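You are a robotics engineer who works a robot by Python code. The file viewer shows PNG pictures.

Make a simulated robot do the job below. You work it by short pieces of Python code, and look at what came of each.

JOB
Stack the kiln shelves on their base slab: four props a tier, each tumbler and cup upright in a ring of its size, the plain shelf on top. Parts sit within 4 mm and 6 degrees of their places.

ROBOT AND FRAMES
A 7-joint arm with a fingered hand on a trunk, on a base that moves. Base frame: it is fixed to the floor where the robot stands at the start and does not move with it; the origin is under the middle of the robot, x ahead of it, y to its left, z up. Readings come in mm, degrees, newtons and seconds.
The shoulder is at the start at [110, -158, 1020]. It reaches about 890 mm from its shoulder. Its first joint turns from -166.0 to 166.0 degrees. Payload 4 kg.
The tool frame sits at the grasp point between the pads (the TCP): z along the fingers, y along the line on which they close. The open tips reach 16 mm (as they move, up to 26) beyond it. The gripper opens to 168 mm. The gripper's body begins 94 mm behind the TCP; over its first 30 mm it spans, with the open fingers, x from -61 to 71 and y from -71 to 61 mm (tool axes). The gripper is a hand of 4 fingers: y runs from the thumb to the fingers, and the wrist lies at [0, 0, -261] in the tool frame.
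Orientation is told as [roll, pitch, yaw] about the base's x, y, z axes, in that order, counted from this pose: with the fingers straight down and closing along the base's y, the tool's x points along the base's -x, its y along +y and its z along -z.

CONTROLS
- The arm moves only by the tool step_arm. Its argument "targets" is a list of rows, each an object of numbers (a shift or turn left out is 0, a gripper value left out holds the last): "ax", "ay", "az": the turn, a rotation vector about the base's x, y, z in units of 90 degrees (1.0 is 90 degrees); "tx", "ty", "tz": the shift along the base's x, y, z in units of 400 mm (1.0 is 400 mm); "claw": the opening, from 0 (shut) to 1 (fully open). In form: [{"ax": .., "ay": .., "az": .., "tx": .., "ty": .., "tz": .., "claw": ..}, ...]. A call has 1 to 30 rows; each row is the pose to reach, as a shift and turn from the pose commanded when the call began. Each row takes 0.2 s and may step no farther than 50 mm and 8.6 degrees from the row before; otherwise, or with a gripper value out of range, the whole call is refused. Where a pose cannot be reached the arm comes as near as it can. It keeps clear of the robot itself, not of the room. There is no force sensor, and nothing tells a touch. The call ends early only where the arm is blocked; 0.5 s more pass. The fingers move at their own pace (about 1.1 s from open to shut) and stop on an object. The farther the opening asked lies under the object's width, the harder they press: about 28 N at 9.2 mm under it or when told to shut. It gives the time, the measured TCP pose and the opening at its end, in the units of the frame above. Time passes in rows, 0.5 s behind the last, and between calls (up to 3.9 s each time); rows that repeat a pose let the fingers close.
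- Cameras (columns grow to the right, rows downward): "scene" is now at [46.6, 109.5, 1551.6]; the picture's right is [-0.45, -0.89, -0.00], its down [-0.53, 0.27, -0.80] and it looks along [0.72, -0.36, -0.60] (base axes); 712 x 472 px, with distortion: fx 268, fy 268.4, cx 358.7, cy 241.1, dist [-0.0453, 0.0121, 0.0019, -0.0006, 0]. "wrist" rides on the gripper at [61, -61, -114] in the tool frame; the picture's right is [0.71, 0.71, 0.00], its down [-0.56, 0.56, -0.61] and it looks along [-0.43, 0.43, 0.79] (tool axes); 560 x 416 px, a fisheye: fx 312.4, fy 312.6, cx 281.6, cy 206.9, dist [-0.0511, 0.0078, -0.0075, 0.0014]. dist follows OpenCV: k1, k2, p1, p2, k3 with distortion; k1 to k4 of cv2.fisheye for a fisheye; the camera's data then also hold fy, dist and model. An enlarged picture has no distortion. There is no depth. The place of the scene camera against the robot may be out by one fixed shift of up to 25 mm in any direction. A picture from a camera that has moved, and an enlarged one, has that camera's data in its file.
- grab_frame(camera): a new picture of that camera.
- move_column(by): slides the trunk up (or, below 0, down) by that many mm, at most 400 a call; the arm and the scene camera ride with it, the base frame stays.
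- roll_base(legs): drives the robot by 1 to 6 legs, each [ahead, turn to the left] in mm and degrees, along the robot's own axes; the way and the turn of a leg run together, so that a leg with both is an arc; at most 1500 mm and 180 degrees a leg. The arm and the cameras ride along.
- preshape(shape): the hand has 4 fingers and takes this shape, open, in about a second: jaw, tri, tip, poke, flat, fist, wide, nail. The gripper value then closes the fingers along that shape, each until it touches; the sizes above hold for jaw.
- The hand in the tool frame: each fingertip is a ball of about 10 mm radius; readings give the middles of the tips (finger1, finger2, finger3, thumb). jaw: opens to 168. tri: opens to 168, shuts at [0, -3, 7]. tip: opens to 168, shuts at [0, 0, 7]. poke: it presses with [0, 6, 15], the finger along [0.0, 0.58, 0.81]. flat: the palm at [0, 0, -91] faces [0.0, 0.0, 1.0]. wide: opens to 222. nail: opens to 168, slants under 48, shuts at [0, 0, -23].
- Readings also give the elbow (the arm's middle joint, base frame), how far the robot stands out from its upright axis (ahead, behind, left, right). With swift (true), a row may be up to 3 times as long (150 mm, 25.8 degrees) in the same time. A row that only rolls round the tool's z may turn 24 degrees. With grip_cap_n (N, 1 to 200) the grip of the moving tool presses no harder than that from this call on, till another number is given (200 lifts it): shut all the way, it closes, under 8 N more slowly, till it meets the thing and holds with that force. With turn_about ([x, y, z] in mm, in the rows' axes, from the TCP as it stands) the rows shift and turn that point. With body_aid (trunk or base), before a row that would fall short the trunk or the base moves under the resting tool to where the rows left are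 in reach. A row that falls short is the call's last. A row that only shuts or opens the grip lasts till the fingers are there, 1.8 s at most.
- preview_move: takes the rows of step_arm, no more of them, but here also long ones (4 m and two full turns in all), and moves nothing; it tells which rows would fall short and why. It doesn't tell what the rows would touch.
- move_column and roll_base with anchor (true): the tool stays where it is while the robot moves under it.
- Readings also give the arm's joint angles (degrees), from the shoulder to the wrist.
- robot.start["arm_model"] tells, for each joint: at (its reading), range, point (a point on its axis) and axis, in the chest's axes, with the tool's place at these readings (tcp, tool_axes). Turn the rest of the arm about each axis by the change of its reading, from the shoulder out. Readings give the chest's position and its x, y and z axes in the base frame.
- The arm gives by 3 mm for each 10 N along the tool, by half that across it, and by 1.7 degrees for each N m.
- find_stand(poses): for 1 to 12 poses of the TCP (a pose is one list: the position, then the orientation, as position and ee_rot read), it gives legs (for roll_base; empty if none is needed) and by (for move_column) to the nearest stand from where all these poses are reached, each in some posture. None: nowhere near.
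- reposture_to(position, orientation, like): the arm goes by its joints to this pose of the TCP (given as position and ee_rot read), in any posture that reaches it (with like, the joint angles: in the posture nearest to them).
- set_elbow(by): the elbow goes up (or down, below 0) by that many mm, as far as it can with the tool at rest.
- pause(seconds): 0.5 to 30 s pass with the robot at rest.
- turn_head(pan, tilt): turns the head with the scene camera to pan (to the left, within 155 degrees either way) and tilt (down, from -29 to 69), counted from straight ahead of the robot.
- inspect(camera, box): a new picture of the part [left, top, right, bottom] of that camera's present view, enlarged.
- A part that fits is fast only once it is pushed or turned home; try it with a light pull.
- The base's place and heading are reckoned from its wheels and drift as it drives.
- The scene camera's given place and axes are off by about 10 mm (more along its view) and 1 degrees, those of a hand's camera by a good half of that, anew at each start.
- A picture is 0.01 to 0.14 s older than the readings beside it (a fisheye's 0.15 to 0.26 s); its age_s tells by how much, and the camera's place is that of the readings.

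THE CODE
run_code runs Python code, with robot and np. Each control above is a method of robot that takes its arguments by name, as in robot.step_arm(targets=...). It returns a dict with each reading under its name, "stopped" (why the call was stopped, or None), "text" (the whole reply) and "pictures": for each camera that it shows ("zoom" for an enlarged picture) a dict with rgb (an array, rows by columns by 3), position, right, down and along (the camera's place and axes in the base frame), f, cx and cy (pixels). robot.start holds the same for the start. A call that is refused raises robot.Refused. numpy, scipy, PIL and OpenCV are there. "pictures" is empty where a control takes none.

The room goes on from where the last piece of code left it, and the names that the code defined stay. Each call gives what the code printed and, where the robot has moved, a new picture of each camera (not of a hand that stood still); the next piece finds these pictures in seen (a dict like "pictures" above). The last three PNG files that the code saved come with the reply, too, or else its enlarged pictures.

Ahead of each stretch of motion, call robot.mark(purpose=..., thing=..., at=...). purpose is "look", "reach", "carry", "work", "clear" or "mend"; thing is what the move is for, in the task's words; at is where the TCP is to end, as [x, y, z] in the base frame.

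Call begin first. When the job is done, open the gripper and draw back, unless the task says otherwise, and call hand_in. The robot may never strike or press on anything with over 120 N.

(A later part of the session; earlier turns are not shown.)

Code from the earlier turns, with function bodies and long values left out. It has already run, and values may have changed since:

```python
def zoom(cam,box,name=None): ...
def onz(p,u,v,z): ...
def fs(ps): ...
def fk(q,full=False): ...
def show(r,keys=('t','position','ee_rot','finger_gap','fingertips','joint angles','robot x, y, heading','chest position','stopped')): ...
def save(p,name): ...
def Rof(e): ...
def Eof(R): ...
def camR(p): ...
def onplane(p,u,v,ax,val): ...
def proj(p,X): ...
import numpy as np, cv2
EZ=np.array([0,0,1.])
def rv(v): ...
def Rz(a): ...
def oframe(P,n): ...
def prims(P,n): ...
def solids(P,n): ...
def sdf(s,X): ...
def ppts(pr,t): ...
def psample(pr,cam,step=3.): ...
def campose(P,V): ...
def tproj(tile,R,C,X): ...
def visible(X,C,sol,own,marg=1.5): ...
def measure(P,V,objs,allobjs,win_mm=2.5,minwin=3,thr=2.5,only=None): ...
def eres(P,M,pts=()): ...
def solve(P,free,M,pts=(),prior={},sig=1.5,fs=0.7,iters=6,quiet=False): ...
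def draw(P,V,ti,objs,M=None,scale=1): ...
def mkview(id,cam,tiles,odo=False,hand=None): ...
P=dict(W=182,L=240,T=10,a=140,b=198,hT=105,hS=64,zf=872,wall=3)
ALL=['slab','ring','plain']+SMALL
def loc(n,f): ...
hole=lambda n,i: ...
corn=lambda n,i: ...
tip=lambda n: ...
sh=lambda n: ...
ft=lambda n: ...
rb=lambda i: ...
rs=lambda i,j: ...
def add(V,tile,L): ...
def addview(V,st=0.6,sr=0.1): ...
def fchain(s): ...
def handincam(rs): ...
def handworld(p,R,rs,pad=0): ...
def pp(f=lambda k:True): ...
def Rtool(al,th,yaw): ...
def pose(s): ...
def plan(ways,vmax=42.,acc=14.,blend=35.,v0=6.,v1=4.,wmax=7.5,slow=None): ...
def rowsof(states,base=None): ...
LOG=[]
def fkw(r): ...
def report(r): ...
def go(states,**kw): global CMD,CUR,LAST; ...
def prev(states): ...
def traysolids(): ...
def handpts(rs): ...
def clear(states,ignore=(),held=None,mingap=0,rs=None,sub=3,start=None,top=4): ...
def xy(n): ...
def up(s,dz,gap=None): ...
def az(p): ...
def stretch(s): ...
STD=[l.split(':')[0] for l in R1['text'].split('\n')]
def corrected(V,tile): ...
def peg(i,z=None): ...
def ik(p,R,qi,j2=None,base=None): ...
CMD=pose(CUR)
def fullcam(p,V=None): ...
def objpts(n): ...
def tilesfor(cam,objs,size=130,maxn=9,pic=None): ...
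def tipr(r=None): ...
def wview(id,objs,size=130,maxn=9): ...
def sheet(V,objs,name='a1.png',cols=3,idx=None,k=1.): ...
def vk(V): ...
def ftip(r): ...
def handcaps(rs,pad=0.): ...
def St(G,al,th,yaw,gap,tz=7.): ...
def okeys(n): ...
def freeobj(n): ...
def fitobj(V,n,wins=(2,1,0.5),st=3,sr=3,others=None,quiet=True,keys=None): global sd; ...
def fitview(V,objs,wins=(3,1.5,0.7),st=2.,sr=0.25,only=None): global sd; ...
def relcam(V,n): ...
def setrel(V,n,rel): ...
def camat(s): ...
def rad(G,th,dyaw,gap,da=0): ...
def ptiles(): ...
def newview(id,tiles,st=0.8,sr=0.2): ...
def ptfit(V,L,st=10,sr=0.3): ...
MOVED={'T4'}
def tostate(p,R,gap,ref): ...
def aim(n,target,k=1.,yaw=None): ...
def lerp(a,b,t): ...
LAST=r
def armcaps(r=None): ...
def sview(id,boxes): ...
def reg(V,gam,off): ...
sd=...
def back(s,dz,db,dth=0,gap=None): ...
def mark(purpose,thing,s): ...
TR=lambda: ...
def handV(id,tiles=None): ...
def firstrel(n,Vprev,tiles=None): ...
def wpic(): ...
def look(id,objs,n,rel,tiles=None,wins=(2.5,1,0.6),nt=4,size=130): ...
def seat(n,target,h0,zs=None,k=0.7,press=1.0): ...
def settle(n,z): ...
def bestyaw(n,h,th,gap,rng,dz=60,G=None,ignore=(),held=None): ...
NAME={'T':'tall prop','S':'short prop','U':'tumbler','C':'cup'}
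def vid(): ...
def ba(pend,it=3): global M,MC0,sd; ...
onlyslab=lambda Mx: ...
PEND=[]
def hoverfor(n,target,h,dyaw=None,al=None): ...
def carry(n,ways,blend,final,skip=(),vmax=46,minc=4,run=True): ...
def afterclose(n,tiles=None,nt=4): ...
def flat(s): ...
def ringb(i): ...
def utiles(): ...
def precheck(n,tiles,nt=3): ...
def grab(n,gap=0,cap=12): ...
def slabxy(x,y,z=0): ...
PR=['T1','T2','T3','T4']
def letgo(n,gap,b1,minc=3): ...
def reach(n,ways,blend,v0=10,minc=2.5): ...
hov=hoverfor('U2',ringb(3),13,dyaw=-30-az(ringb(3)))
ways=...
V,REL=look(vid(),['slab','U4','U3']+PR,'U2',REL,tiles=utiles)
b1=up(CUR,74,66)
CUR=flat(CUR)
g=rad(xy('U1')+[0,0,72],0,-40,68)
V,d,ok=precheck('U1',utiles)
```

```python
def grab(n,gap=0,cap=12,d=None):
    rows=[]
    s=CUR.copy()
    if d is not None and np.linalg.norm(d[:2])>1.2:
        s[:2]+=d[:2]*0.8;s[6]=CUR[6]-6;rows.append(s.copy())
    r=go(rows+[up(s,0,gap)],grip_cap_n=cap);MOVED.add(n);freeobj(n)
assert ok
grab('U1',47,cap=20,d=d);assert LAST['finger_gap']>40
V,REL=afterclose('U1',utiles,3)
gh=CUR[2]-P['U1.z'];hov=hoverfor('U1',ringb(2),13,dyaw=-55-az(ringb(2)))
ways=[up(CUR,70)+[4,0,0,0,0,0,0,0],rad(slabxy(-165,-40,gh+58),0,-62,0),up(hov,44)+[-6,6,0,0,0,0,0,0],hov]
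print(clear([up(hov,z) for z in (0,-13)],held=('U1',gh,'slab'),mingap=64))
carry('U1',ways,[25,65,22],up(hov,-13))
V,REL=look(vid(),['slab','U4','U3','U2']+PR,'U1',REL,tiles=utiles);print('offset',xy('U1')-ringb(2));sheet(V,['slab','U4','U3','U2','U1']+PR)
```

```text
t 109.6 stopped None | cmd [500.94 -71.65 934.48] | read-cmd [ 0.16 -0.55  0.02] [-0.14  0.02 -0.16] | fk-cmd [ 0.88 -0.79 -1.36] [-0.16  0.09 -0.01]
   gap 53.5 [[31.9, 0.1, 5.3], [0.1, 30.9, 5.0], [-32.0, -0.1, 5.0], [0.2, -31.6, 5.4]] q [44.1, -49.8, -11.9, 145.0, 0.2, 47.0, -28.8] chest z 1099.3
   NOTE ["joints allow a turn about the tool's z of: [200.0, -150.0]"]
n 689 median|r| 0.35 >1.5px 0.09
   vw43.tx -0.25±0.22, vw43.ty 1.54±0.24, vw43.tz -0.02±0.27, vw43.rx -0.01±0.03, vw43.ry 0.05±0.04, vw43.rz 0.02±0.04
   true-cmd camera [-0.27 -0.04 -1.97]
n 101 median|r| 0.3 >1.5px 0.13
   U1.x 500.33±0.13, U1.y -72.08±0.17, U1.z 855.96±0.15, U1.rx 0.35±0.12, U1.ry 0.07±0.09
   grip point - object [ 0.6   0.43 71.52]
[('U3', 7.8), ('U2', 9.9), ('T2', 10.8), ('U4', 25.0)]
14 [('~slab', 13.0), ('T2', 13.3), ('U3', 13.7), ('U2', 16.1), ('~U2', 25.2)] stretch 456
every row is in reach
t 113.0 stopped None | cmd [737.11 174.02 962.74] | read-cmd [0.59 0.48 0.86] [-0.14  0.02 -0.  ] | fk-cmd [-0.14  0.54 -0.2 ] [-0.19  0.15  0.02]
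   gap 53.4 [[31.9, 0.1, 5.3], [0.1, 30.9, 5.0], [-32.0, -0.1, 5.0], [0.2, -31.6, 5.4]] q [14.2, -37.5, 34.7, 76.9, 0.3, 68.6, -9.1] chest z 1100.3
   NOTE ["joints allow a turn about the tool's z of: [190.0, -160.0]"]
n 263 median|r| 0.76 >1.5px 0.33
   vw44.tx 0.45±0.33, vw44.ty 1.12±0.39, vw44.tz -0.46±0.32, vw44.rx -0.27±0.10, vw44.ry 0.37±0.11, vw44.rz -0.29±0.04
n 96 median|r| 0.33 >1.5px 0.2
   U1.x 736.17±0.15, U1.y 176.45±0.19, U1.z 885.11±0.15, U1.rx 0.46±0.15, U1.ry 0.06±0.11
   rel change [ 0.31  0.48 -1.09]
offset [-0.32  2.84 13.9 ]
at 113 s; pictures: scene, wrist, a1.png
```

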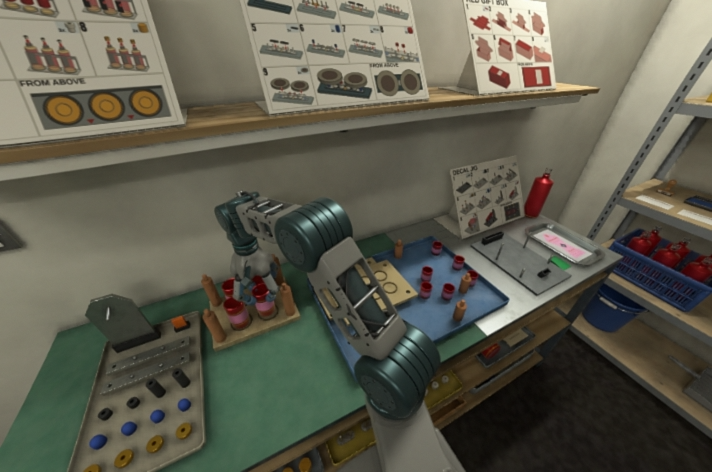

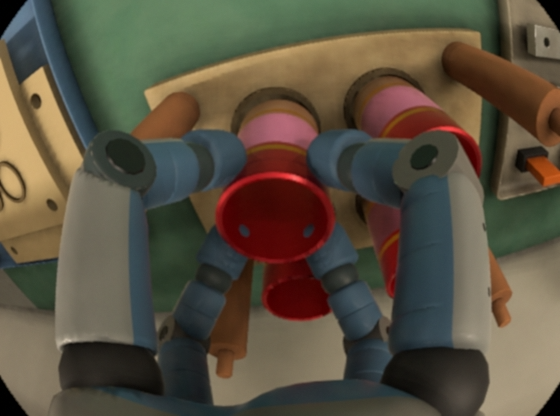

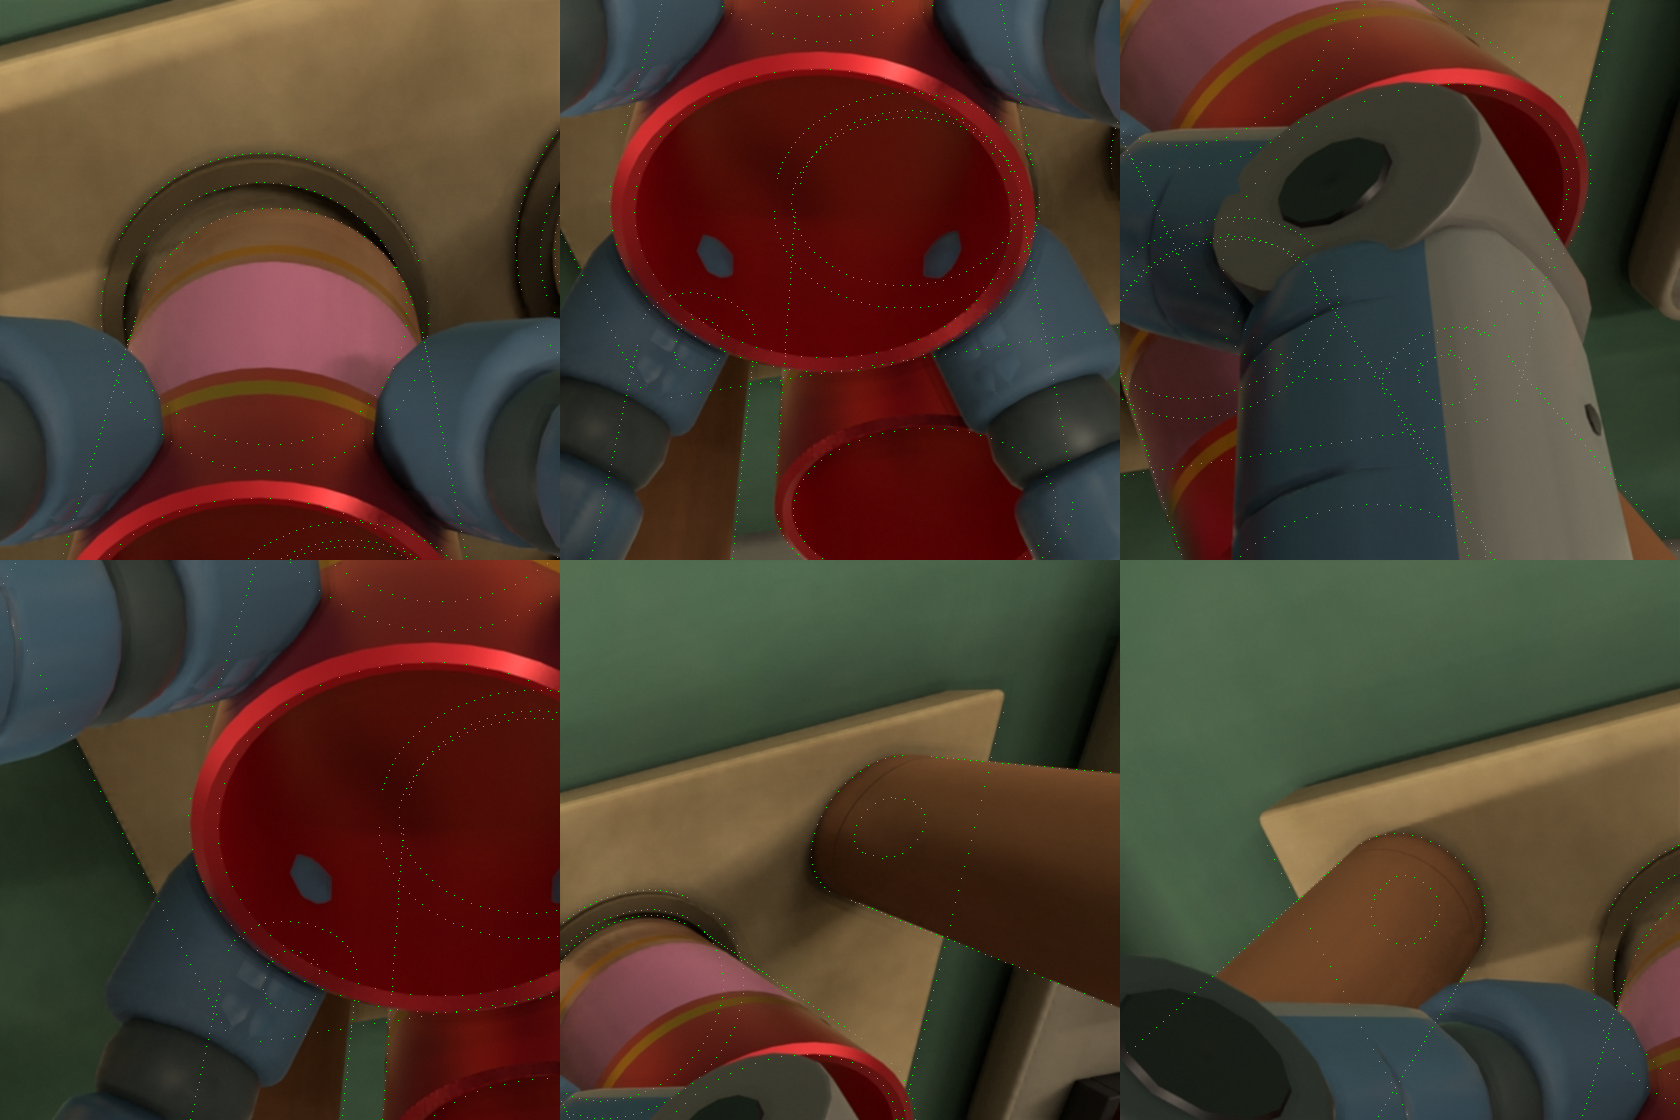

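```python
def fitjoint(Vs_,fixed,loose,wins=(1.5,0.8,0.6),so=0.8,st=1.5,extra=()):
    global sd
    Vs_=Vs_ if isinstance(Vs_,list) else [Vs_]
    keys=[k for v in Vs_ for k in vk(v)];pr={k:(0,st if '.t' in k else 0.2) for k in keys}
    for n in loose:
        for a in 'xy': keys.append(n+'.'+a);pr[n+'.'+a]=(P[n+'.'+a],so)
    for k,s_ in extra: keys.append(k);pr[k]=(P[k],s_)
    for w in wins:
        Mo=[m for v in Vs_ for m in measure(P,v,list(fixed)+list(loose),ALL,w,3)];sd=solve(P,keys,Mo,(),pr,sig=2,iters=4,quiet=w!=wins[-1])
    return Mo
def status():
    print('props',{n:(xy(n)-peg(i)).round(1).tolist() for i,n in enumerate(['T4','T3','T2','T1'])},'\ntumblers',{n:(xy(n)-ringb(i)).round(1).tolist() for i,n in enumerate(['U4','U3','U1','U2'])})
fitjoint(V,['slab'],['U2','U3','U4']+PR);setrel(V,'U1',REL);status();pp(lambda k:k in vk(V))
r=seat('U1',ringb(2)+[0.1,0.2,0],13.6,zs=[10.5,7.5,4.5,1.8,0.2,0.2],k=0.5)
V,REL=look(vid(),['slab']+PR,'U1',REL,tiles=utiles);print('offset',xy('U1')-ringb(2));sheet(V,['slab','U1'],idx=[0,1,4])
```

```text
n 286 median|r| 0.2 >1.5px 0.02
props {'T4': [-0.2, -0.3, 0.0], 'T3': [-0.4, -0.8, 0.0], 'T2': [0.8, -0.2, 0.0], 'T1': [-0.5, -0.4, 0.0]} 
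tumblers {'U4': [-0.6, -0.2, 0.0], 'U3': [-0.8, -0.3, 0.0], 'U1': [-0.8, 2.7, 15.1], 'U2': [0.8, 1.4, 0.0]}
vw44.tx -0.91±0.32, vw44.rx -0.15±0.08, vw44.ty 0.22±0.36, vw44.ry 0.11±0.10, vw44.tz 0.38±0.26, vw44.rz -0.02±0.07
t 114.3 stopped None | cmd [738.1  171.88 947.86] | read-cmd [0.3  0.92 1.74] [ 0.04 -0.27  0.1 ] | fk-cmd [0.49 1.   1.59] [ 0.16 -0.15  0.03]
   gap 53.4 [[31.9, 0.1, 5.3], [0.1, 30.9, 5.0], [-32.0, -0.1, 5.0], [0.2, -31.6, 5.4]] q [14.6, -37.7, 35.7, 78.0, 0.3, 66.3, -9.3] chest z 1100.4
   NOTE ["joints allow a turn about the tool's z of: [190.0, -160.0]"]
n 202 median|r| 0.17 >1.5px 0.01
   vw45.tx -0.59±0.25, vw45.ty 0.01±0.33, vw45.tz -0.42±0.24, vw45.rx -0.12±0.08, vw45.ry 0.05±0.09, vw45.rz -0.04±0.03
n 98 median|r| 0.42 >1.5px 0.18
   U1.x 737.42±0.13, U1.y 173.02±0.18, U1.z 873.45±0.15, U1.rx 0.49±0.15, U1.ry -0.57±0.10
   rel change [-0.06  0.27  0.05]
offset [ 0.93 -0.59  2.23]
at 114 s; pictures: scene, wrist, a1.png
```

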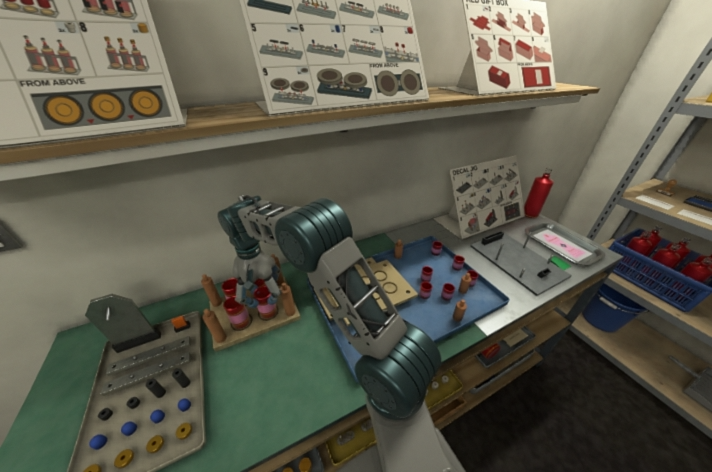

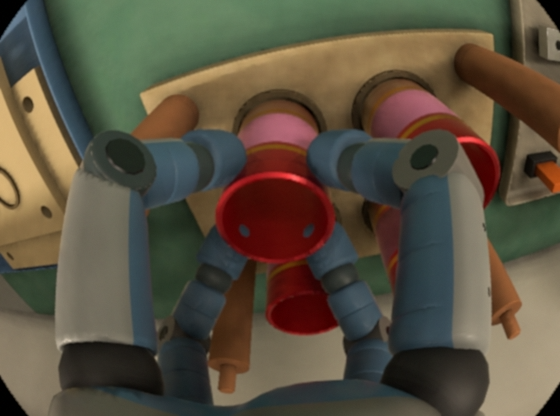

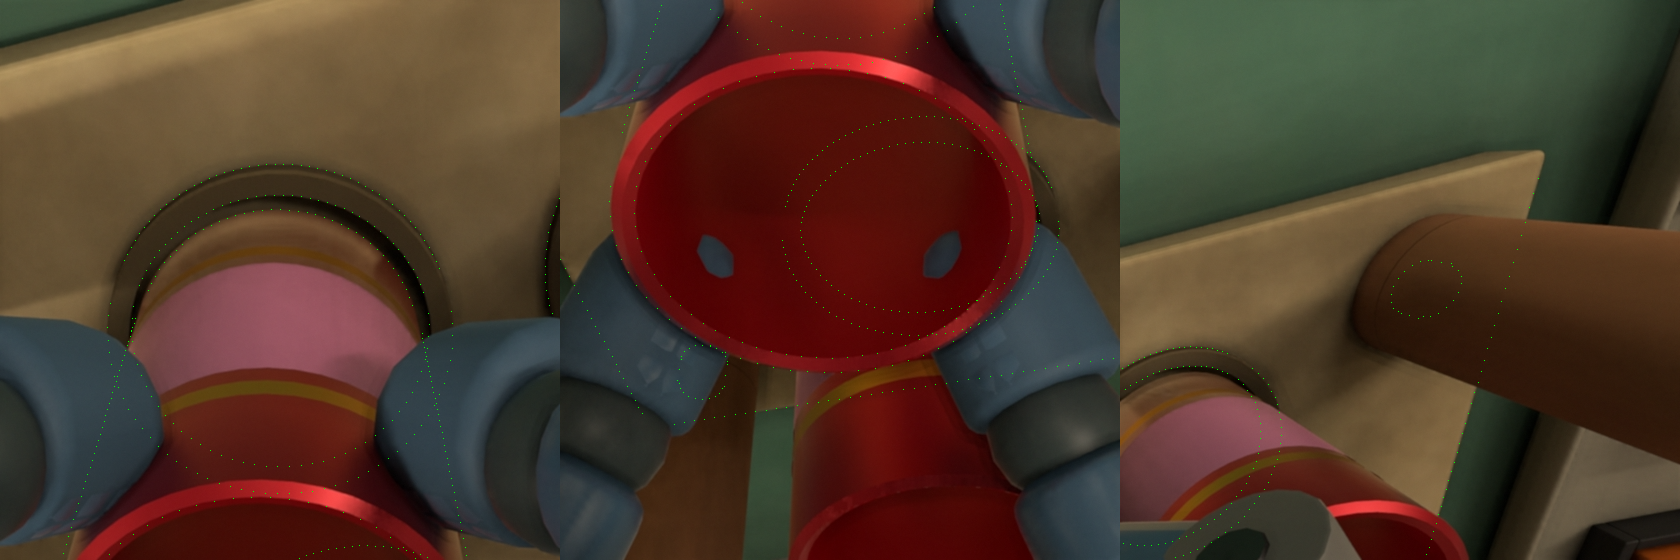

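```python
NAME['r']='ringed shelf';NAME['p']='plain shelf'
settle('U1',P['slab.z'])
b1=up(CUR,76,64);b1[4]=0
letgo('U1',64,b1);CUR=flat(CUR)
yw=P['ring.yaw']-90
gs=St(xy('ring')+[0,0,-1-7],az(xy('ring')),0,yw,168)   # TCP 1 mm under the shelf's top
ways=[St([700,20,1028],0,0,-72,120),up(gs,85)+[0,25,0,0,0,0,0,0],up(gs,40)]
path=plan([CUR]+ways,vmax=46,blend=[70,40],v0=10);print(clear(path,start=CUR),clear([up(gs,40),up(gs,5)],rs=121));prev(np.vstack([path,gs]))
mark('reach','ringed shelf',gs);go(path)
r=robot.preshape(shape='wide');LAST=r;LOG.append((CUR.copy(),{k:v for k,v in r.items() if k!='pictures'}));report(r);print(r['text'])
```

```text
letgo [('U1', 4.0), ('U3', 5.9), ('T2', 8.7), ('U2', 10.7)]
t 116.3 stopped None | cmd [ 738.09  171.84 1023.86] | read-cmd [-0.49 -1.04  0.44] [-0.08 -0.06  0.  ] | fk-cmd [-0.21  1.18  0.26] [-0.09 -0.02  0.  ]
   gap 63.7 [[42.5, -0.2, 6.7], [-0.6, 40.8, 6.3], [-42.1, -0.5, 6.9], [0.0, -42.0, 7.0]] q [11.7, -34.0, 30.9, 70.6, 0.4, 78.5, -10.2] chest z 1100.3
   NOTE ["joints allow a turn about the tool's z of: [190.0, -230.0]"]
[('T2', 16.8), ('ring', 21.5), ('plain', 33.6), ('U1', 48.9)] [('ring', 3.5), ('plain', 15.5), ('rim', 34.1), ('floor', 40.9)]
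preview: every row is in reach | fingertips at the last pose, as now bent (base frame): [[683.0, -108.0, 886.0], [726.0, -148.0, 886.0], [687.0, -192.0, 885.0], [643.0, -153.0, 885.0]]
t 119.0 stopped None | cmd [ 684.78 -150.25  931.93] | read-cmd [ 0.42 -0.25 -0.03] [0.1  0.01 0.11] | fk-cmd [-0.42 -0.02  0.44] [0.07 0.1  0.09]
   gap 167.8 [[93.2, -0.3, 7.3], [0.4, 93.0, 7.7], [-93.3, -0.1, 7.8], [-0.2, -93.1, 7.0]] q [40.7, -29.8, 23.6, 101.0, -0.1, 55.5, -11.4] chest z 1100.2
   NOTE ["joints allow a turn about the tool's z of: [190.0, -160.0]"]
t 119.9 stopped None | cmd [ 684.78 -150.25  931.93] | read-cmd [ 0.42 -0.05  0.07] [0.09 0.11 0.11] | fk-cmd [-0.26  0.59  0.4 ] [0.06 0.1  0.08]
   gap 221.4 [[121.4, 0.2, -11.2], [0.1, 120.9, -10.9], [-120.8, -0.2, -11.4], [-0.1, -120.9, -10.8]] q [40.7, -29.9, 23.6, 101.0, -0.1, 55.5, -11.3] chest z 1100.2
t: 119.9
position: [685.2, -150.3, 932.0]
ee_rot: [-0.1, 0.1, -86.5]
finger_gap: 221.4
shape: wide
fingertips: [[121.4, 0.2, -11.2], [0.1, 120.9, -10.9], [-120.8, -0.2, -11.4], [-0.1, -120.9, -10.8]]
joint angles: [40.7, -29.9, 23.6, 101.0, -0.1, 55.5, -11.3]
elbow: [429.7, -111.9, 1327.3]
trunk travel left (down, up): [-584.0, 6.0]
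robot x, y, heading: [99.5, 0.5, 3.3]
stands out: [707.0, 259.0, 267.0, 316.0]
chest position: [103.5, 2.8, 1100.2]
chest axes: [[0.9987, 0.0504, 0.0], [-0.0504, 0.9987, 0.0], [0.0, 0.0, 1.0]]
head pan, tilt: [-26.6, 36.7]
at 120 s; pictures: scene, wrist
```

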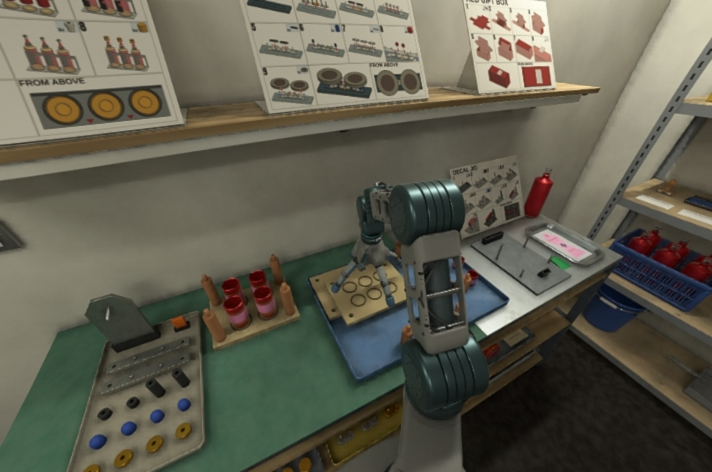

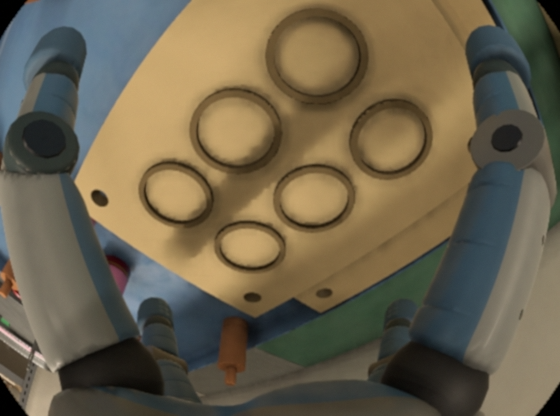

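```python
Vs=sview('vsA',[[190,255,310,335],[195,285,315,365],[300,240,420,320],[320,260,440,340]])
Vs['extra']=armcaps()
TU=['U1','U2','U3','U4']
Mo=fitjoint(Vs,['slab','ring','plain'],PR+TU,st=0.8,so=1.5);status()
V=newview(vid(),tilesfor('wrist',['ring','plain','S4'],140,6,pic=wpic()));V['M']=fitview(V,TR(),wins=(2,1,0.6),st=1.5);PEND.append((V,V['M']))
R,C=campose(P,V);p,Rt=CMD;print('camera in cmd tool',Rt.T@(C-p))
save(draw(P,Vs,0,ALL,scale=2),'a1.png');save(draw(P,Vs,2,ALL,scale=2),'a2.png')
ft_=[zoom('wrist',[10,10,110,110]),zoom('wrist',[445,10,545,110]),zoom('wrist',[120,280,200,360]),zoom('wrist',[360,280,440,360])]
tips=p+np.array(LAST['fingertips'])@Rt.T
def circ(tile,Vx,X,r=10):
    R,C=campose(P,Vx);im=tile['rgb'].copy()
    for x in X:
        d=(x-C)/np.linalg.norm(x-C);e1=np.cross(d,EZ);e1/=np.linalg.norm(e1);e2=np.cross(d,e1);a=np.linspace(0,2*np.pi,90)
        Y=np.vstack([x+r*(np.outer(np.cos(a),e1)+np.outer(np.sin(a),e2)),x])
        if ((Y-C)@R[:,2]<5).any(): continue
        for u,v in tproj(tile,R,C,Y):
            if 0<=u<im.shape[1]-1 and 0<=v<im.shape[0]-1: im[int(round(v)),int(round(u))]=(255,255,0)
    return im
tipsT=C-Rt@np.array([63.7,-60.5,-112.4])+np.array(LAST['fingertips'])@Rt.T
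save(np.vstack([np.hstack([circ(t,V,tipsT) for t in ft_[:2]]),np.hstack([circ(t,V,tipsT) for t in ft_[2:]])]),'a3.png')
```

```text
n 2074 median|r| 0.18 >1.5px 0.01
props {'T4': [0.6, -0.2, 0.0], 'T3': [0.7, -0.9, 0.0], 'T2': [1.3, -0.3, 0.0], 'T1': [0.1, -0.5, 0.0]} 
tumblers {'U4': [0.4, -0.0, 0.0], 'U3': [-0.8, 0.1, 0.0], 'U1': [1.9, -0.8, 0.0], 'U2': [1.4, 1.2, 0.0]}
n 689 median|r| 0.51 >1.5px 0.11
   vw46.tx -0.14±0.11, vw46.ty 1.26±0.12, vw46.tz -0.26±0.12, vw46.rx 0.02±0.04, vw46.ry 0.03±0.04, vw46.rz -0.02±0.02
camera in cmd tool [  64.4   -61.07 -111.06]
at 120 s; pictures: a1.png, a2.png, a3.png
```

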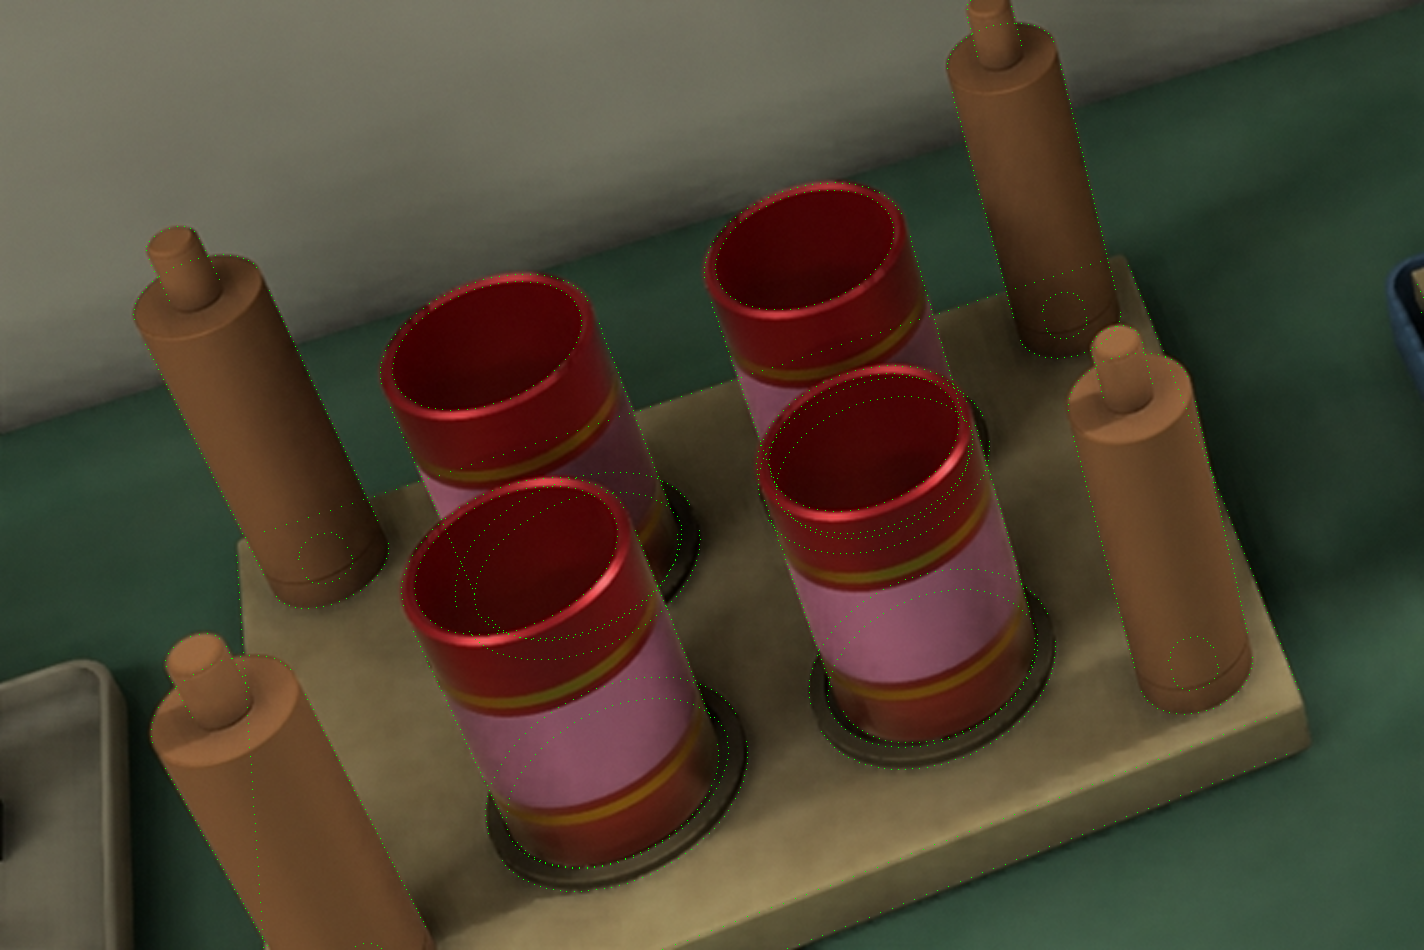

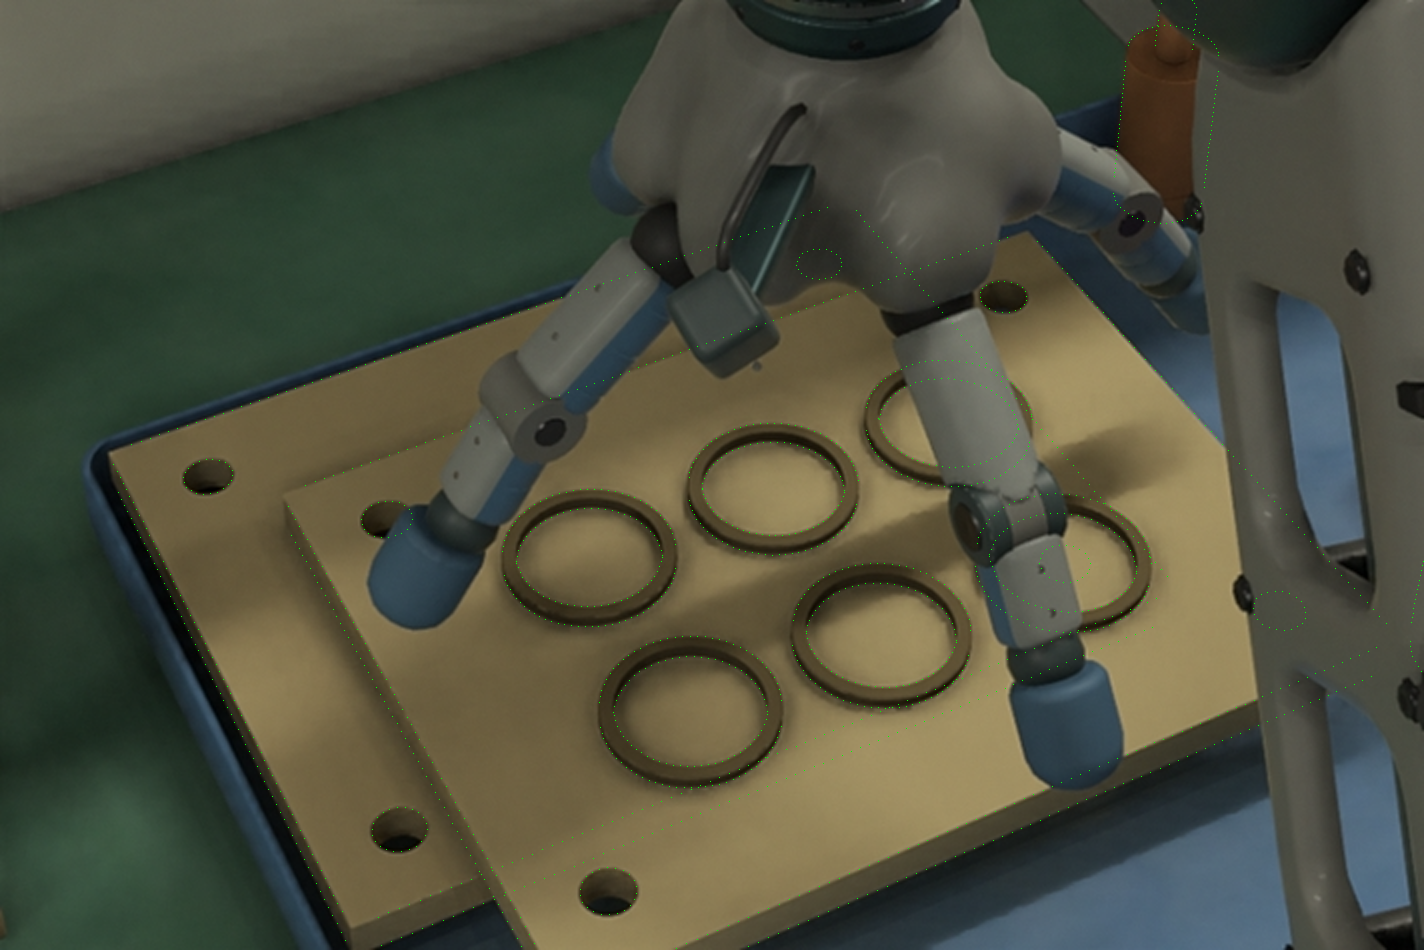

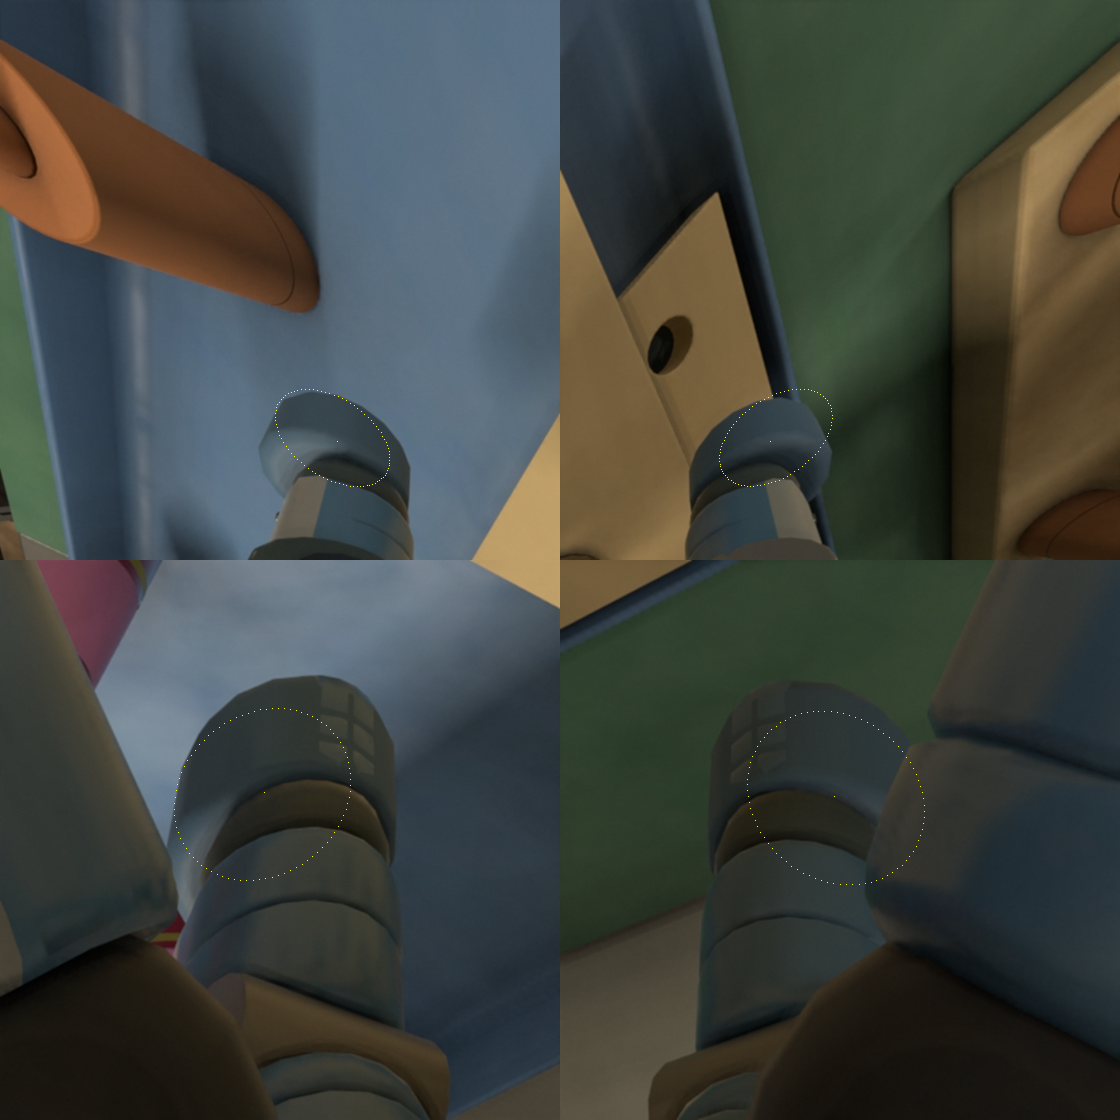

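```python
t=zoom('scene',[320,250,410,310]);im=circ(t,Vs,tipsT);save(cv2.resize(im,None,fx=2,fy=2,interpolation=cv2.INTER_CUBIC),'a1.png')
print(tipsT,P['ring.z'],t['f'],[(x['f'],x['cx'],x['cy']) for x in ft_])
Rs_,Cs_=campose(P,Vs);print(tproj(t,Rs_,Cs_,np.vstack([tipsT,C]))*2)
```

```text
[[ 677.18  -28.39  941.79]
 [ 804.85 -142.33  941.49]
 [ 691.11 -270.19  941.99]
 [ 563.48 -156.84  941.39]] 892.9294120034081 2112.9 [(315.4, 676.0, 676.0), (314.5, -114.5, 674.1), (1483.4, 966.7, -360.1), (1504.7, -396.2, -365.9)]
[[ 230.45  633.82]
 [ 522.63   85.96]
 [1287.78  242.34]
 [1112.05  849.66]
 [ 645.82  346.16]]
at 120 s; pictures: a1.png
```

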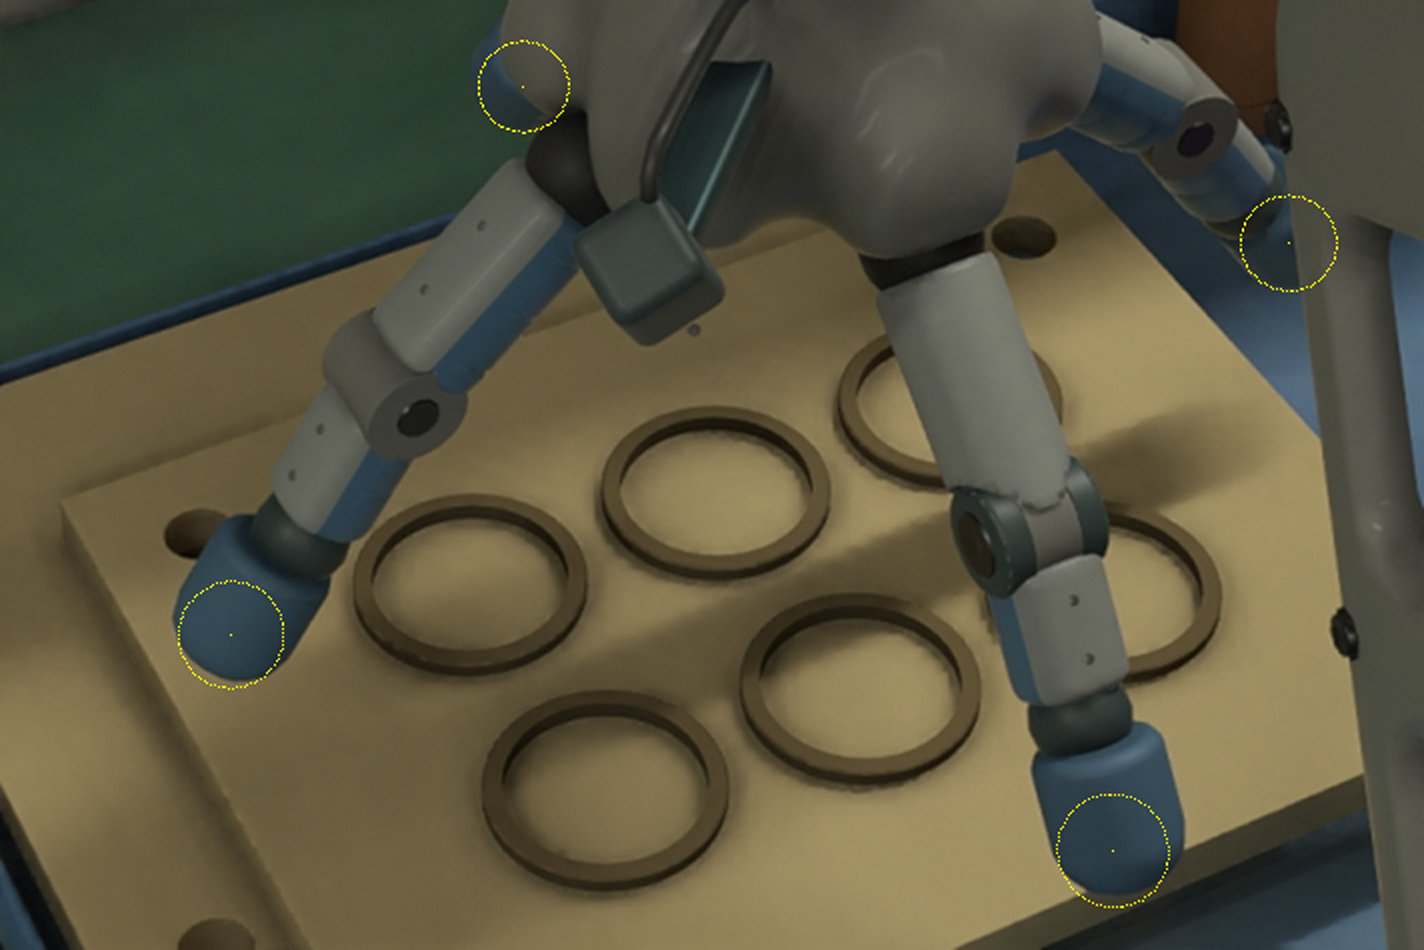

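```python
gs[:2]+=[0.5,-0.6]
path=plan([CUR,gs],vmax=14,acc=6,v0=4,v1=2);print(len(path))
go(np.vstack([path,gs,gs]))
V=newview(vid(),tilesfor('wrist',['ring','plain','S4'],140,6,pic=wpic()));V['M']=fitview(V,TR(),wins=(2,1,0.6),st=1.5)
R,C=campose(P,V);p,Rt=CMD;print('camera in cmd tool',Rt.T@(C-p))
def tipsw(V):
    R,C=campose(P,V);Rt=CMD[1];return C-Rt@np.array([63.7,-60.5,-112.4])+np.array(LAST['fingertips'])@Rt.T
Ro,Co=oframe(P,'ring');print('tips in shelf frame',(tipsw(V)-Co)@Ro)
t=zoom('scene',[315,255,420,325]);save(cv2.resize(circ(t,Vs,tipsw(V)),None,fx=2,fy=2,interpolation=cv2.INTER_CUBIC),'a1.png')
```

```text
5
t 121.5 stopped None | cmd [ 685.28 -150.85  891.93] | read-cmd [ 0.62  0.45 -0.83] [0.09 0.11 0.11] | fk-cmd [-0.18  1.49 -0.37] [0.07 0.1  0.18]
   gap 221.0 [[121.4, 0.2, -11.2], [0.1, 120.9, -10.9], [-120.8, -0.2, -11.4], [0.1, -121.2, -11.6]] q [40.6, -29.8, 28.2, 103.1, -0.1, 48.8, -11.4] chest z 1100.2
   NOTE ["joints allow a turn about the tool's z of: [190.0, -160.0]"]
n 593 median|r| 0.47 >1.5px 0.16
   vw47.tx -0.51±0.08, vw47.ty -0.65±0.09, vw47.tz -1.43±0.09, vw47.rx -0.09±0.04, vw47.ry 0.05±0.04, vw47.rz 0.02±0.02
camera in cmd tool [  64.68  -60.72 -109.89]
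tips in shelf frame [[   0.44  121.75    7.69]
 [ 121.14    0.45    7.39]
 [   0.04 -120.45    7.89]
 [-120.96    0.45    8.09]]
at 122 s; pictures: scene, wrist, a1.png
```

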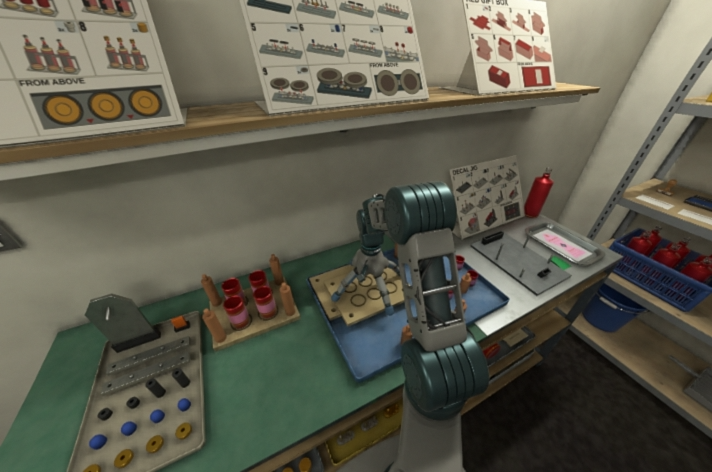

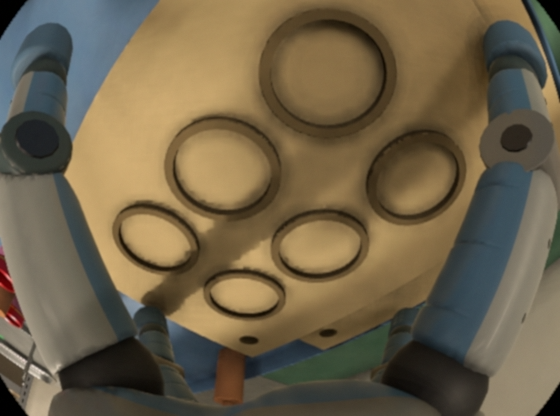

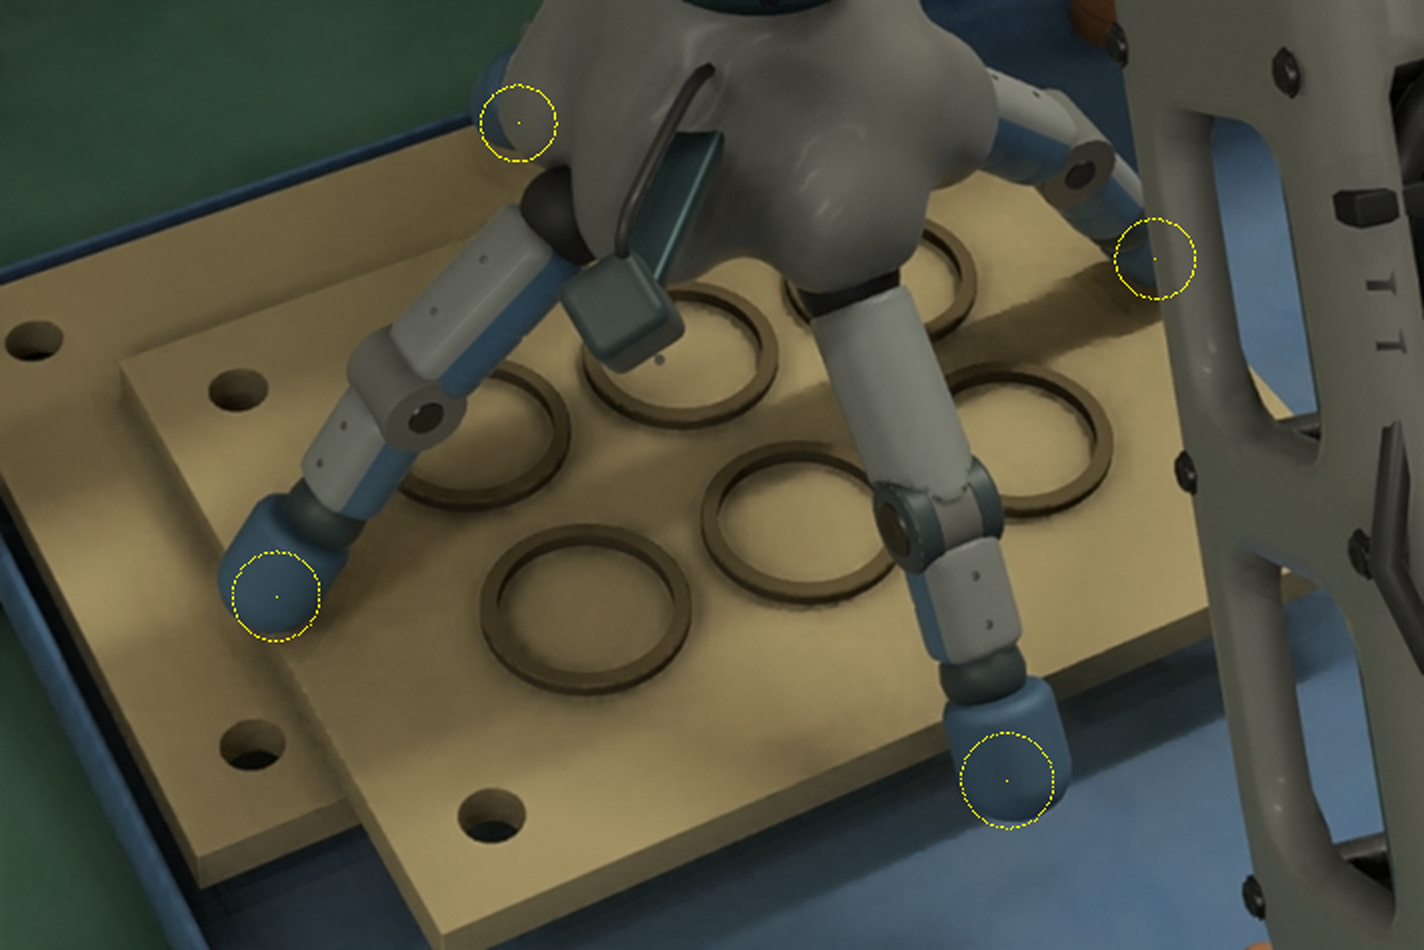

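```python
def pre(shape):
    global LAST
    r=robot.preshape(shape=shape);LAST=r;LOG.append((CUR.copy(),{k:v for k,v in r.items() if k!='pictures'}));report(r)
    print([l for l in r['text'].split('\n') if l.split(':')[0] not in STD],r.get('shape'));return r
r=pre('tip')
t=zoom('scene',[315,255,420,325]);save(cv2.resize(circ(t,Vs,tipsw(V)),None,fx=2,fy=2,interpolation=cv2.INTER_CUBIC),'a1.png')
```

```text
t 122.4 stopped None | cmd [ 685.28 -150.85  891.93] | read-cmd [-0.98 -0.95 -0.33] [0.08 0.31 0.11] | fk-cmd [-1.31  0.49  0.95] [0.04 0.3  0.  ]
   gap 168.0 [[122.1, 0.0, -11.2], [0.4, 103.8, 1.8], [-123.3, 0.6, -11.6], [0.5, -103.4, 1.8]] q [40.6, -29.7, 28.1, 103.0, 0.0, 49.2, -11.4] chest z 1100.3
[] tip
at 122 s; pictures: scene, wrist, a1.png
```

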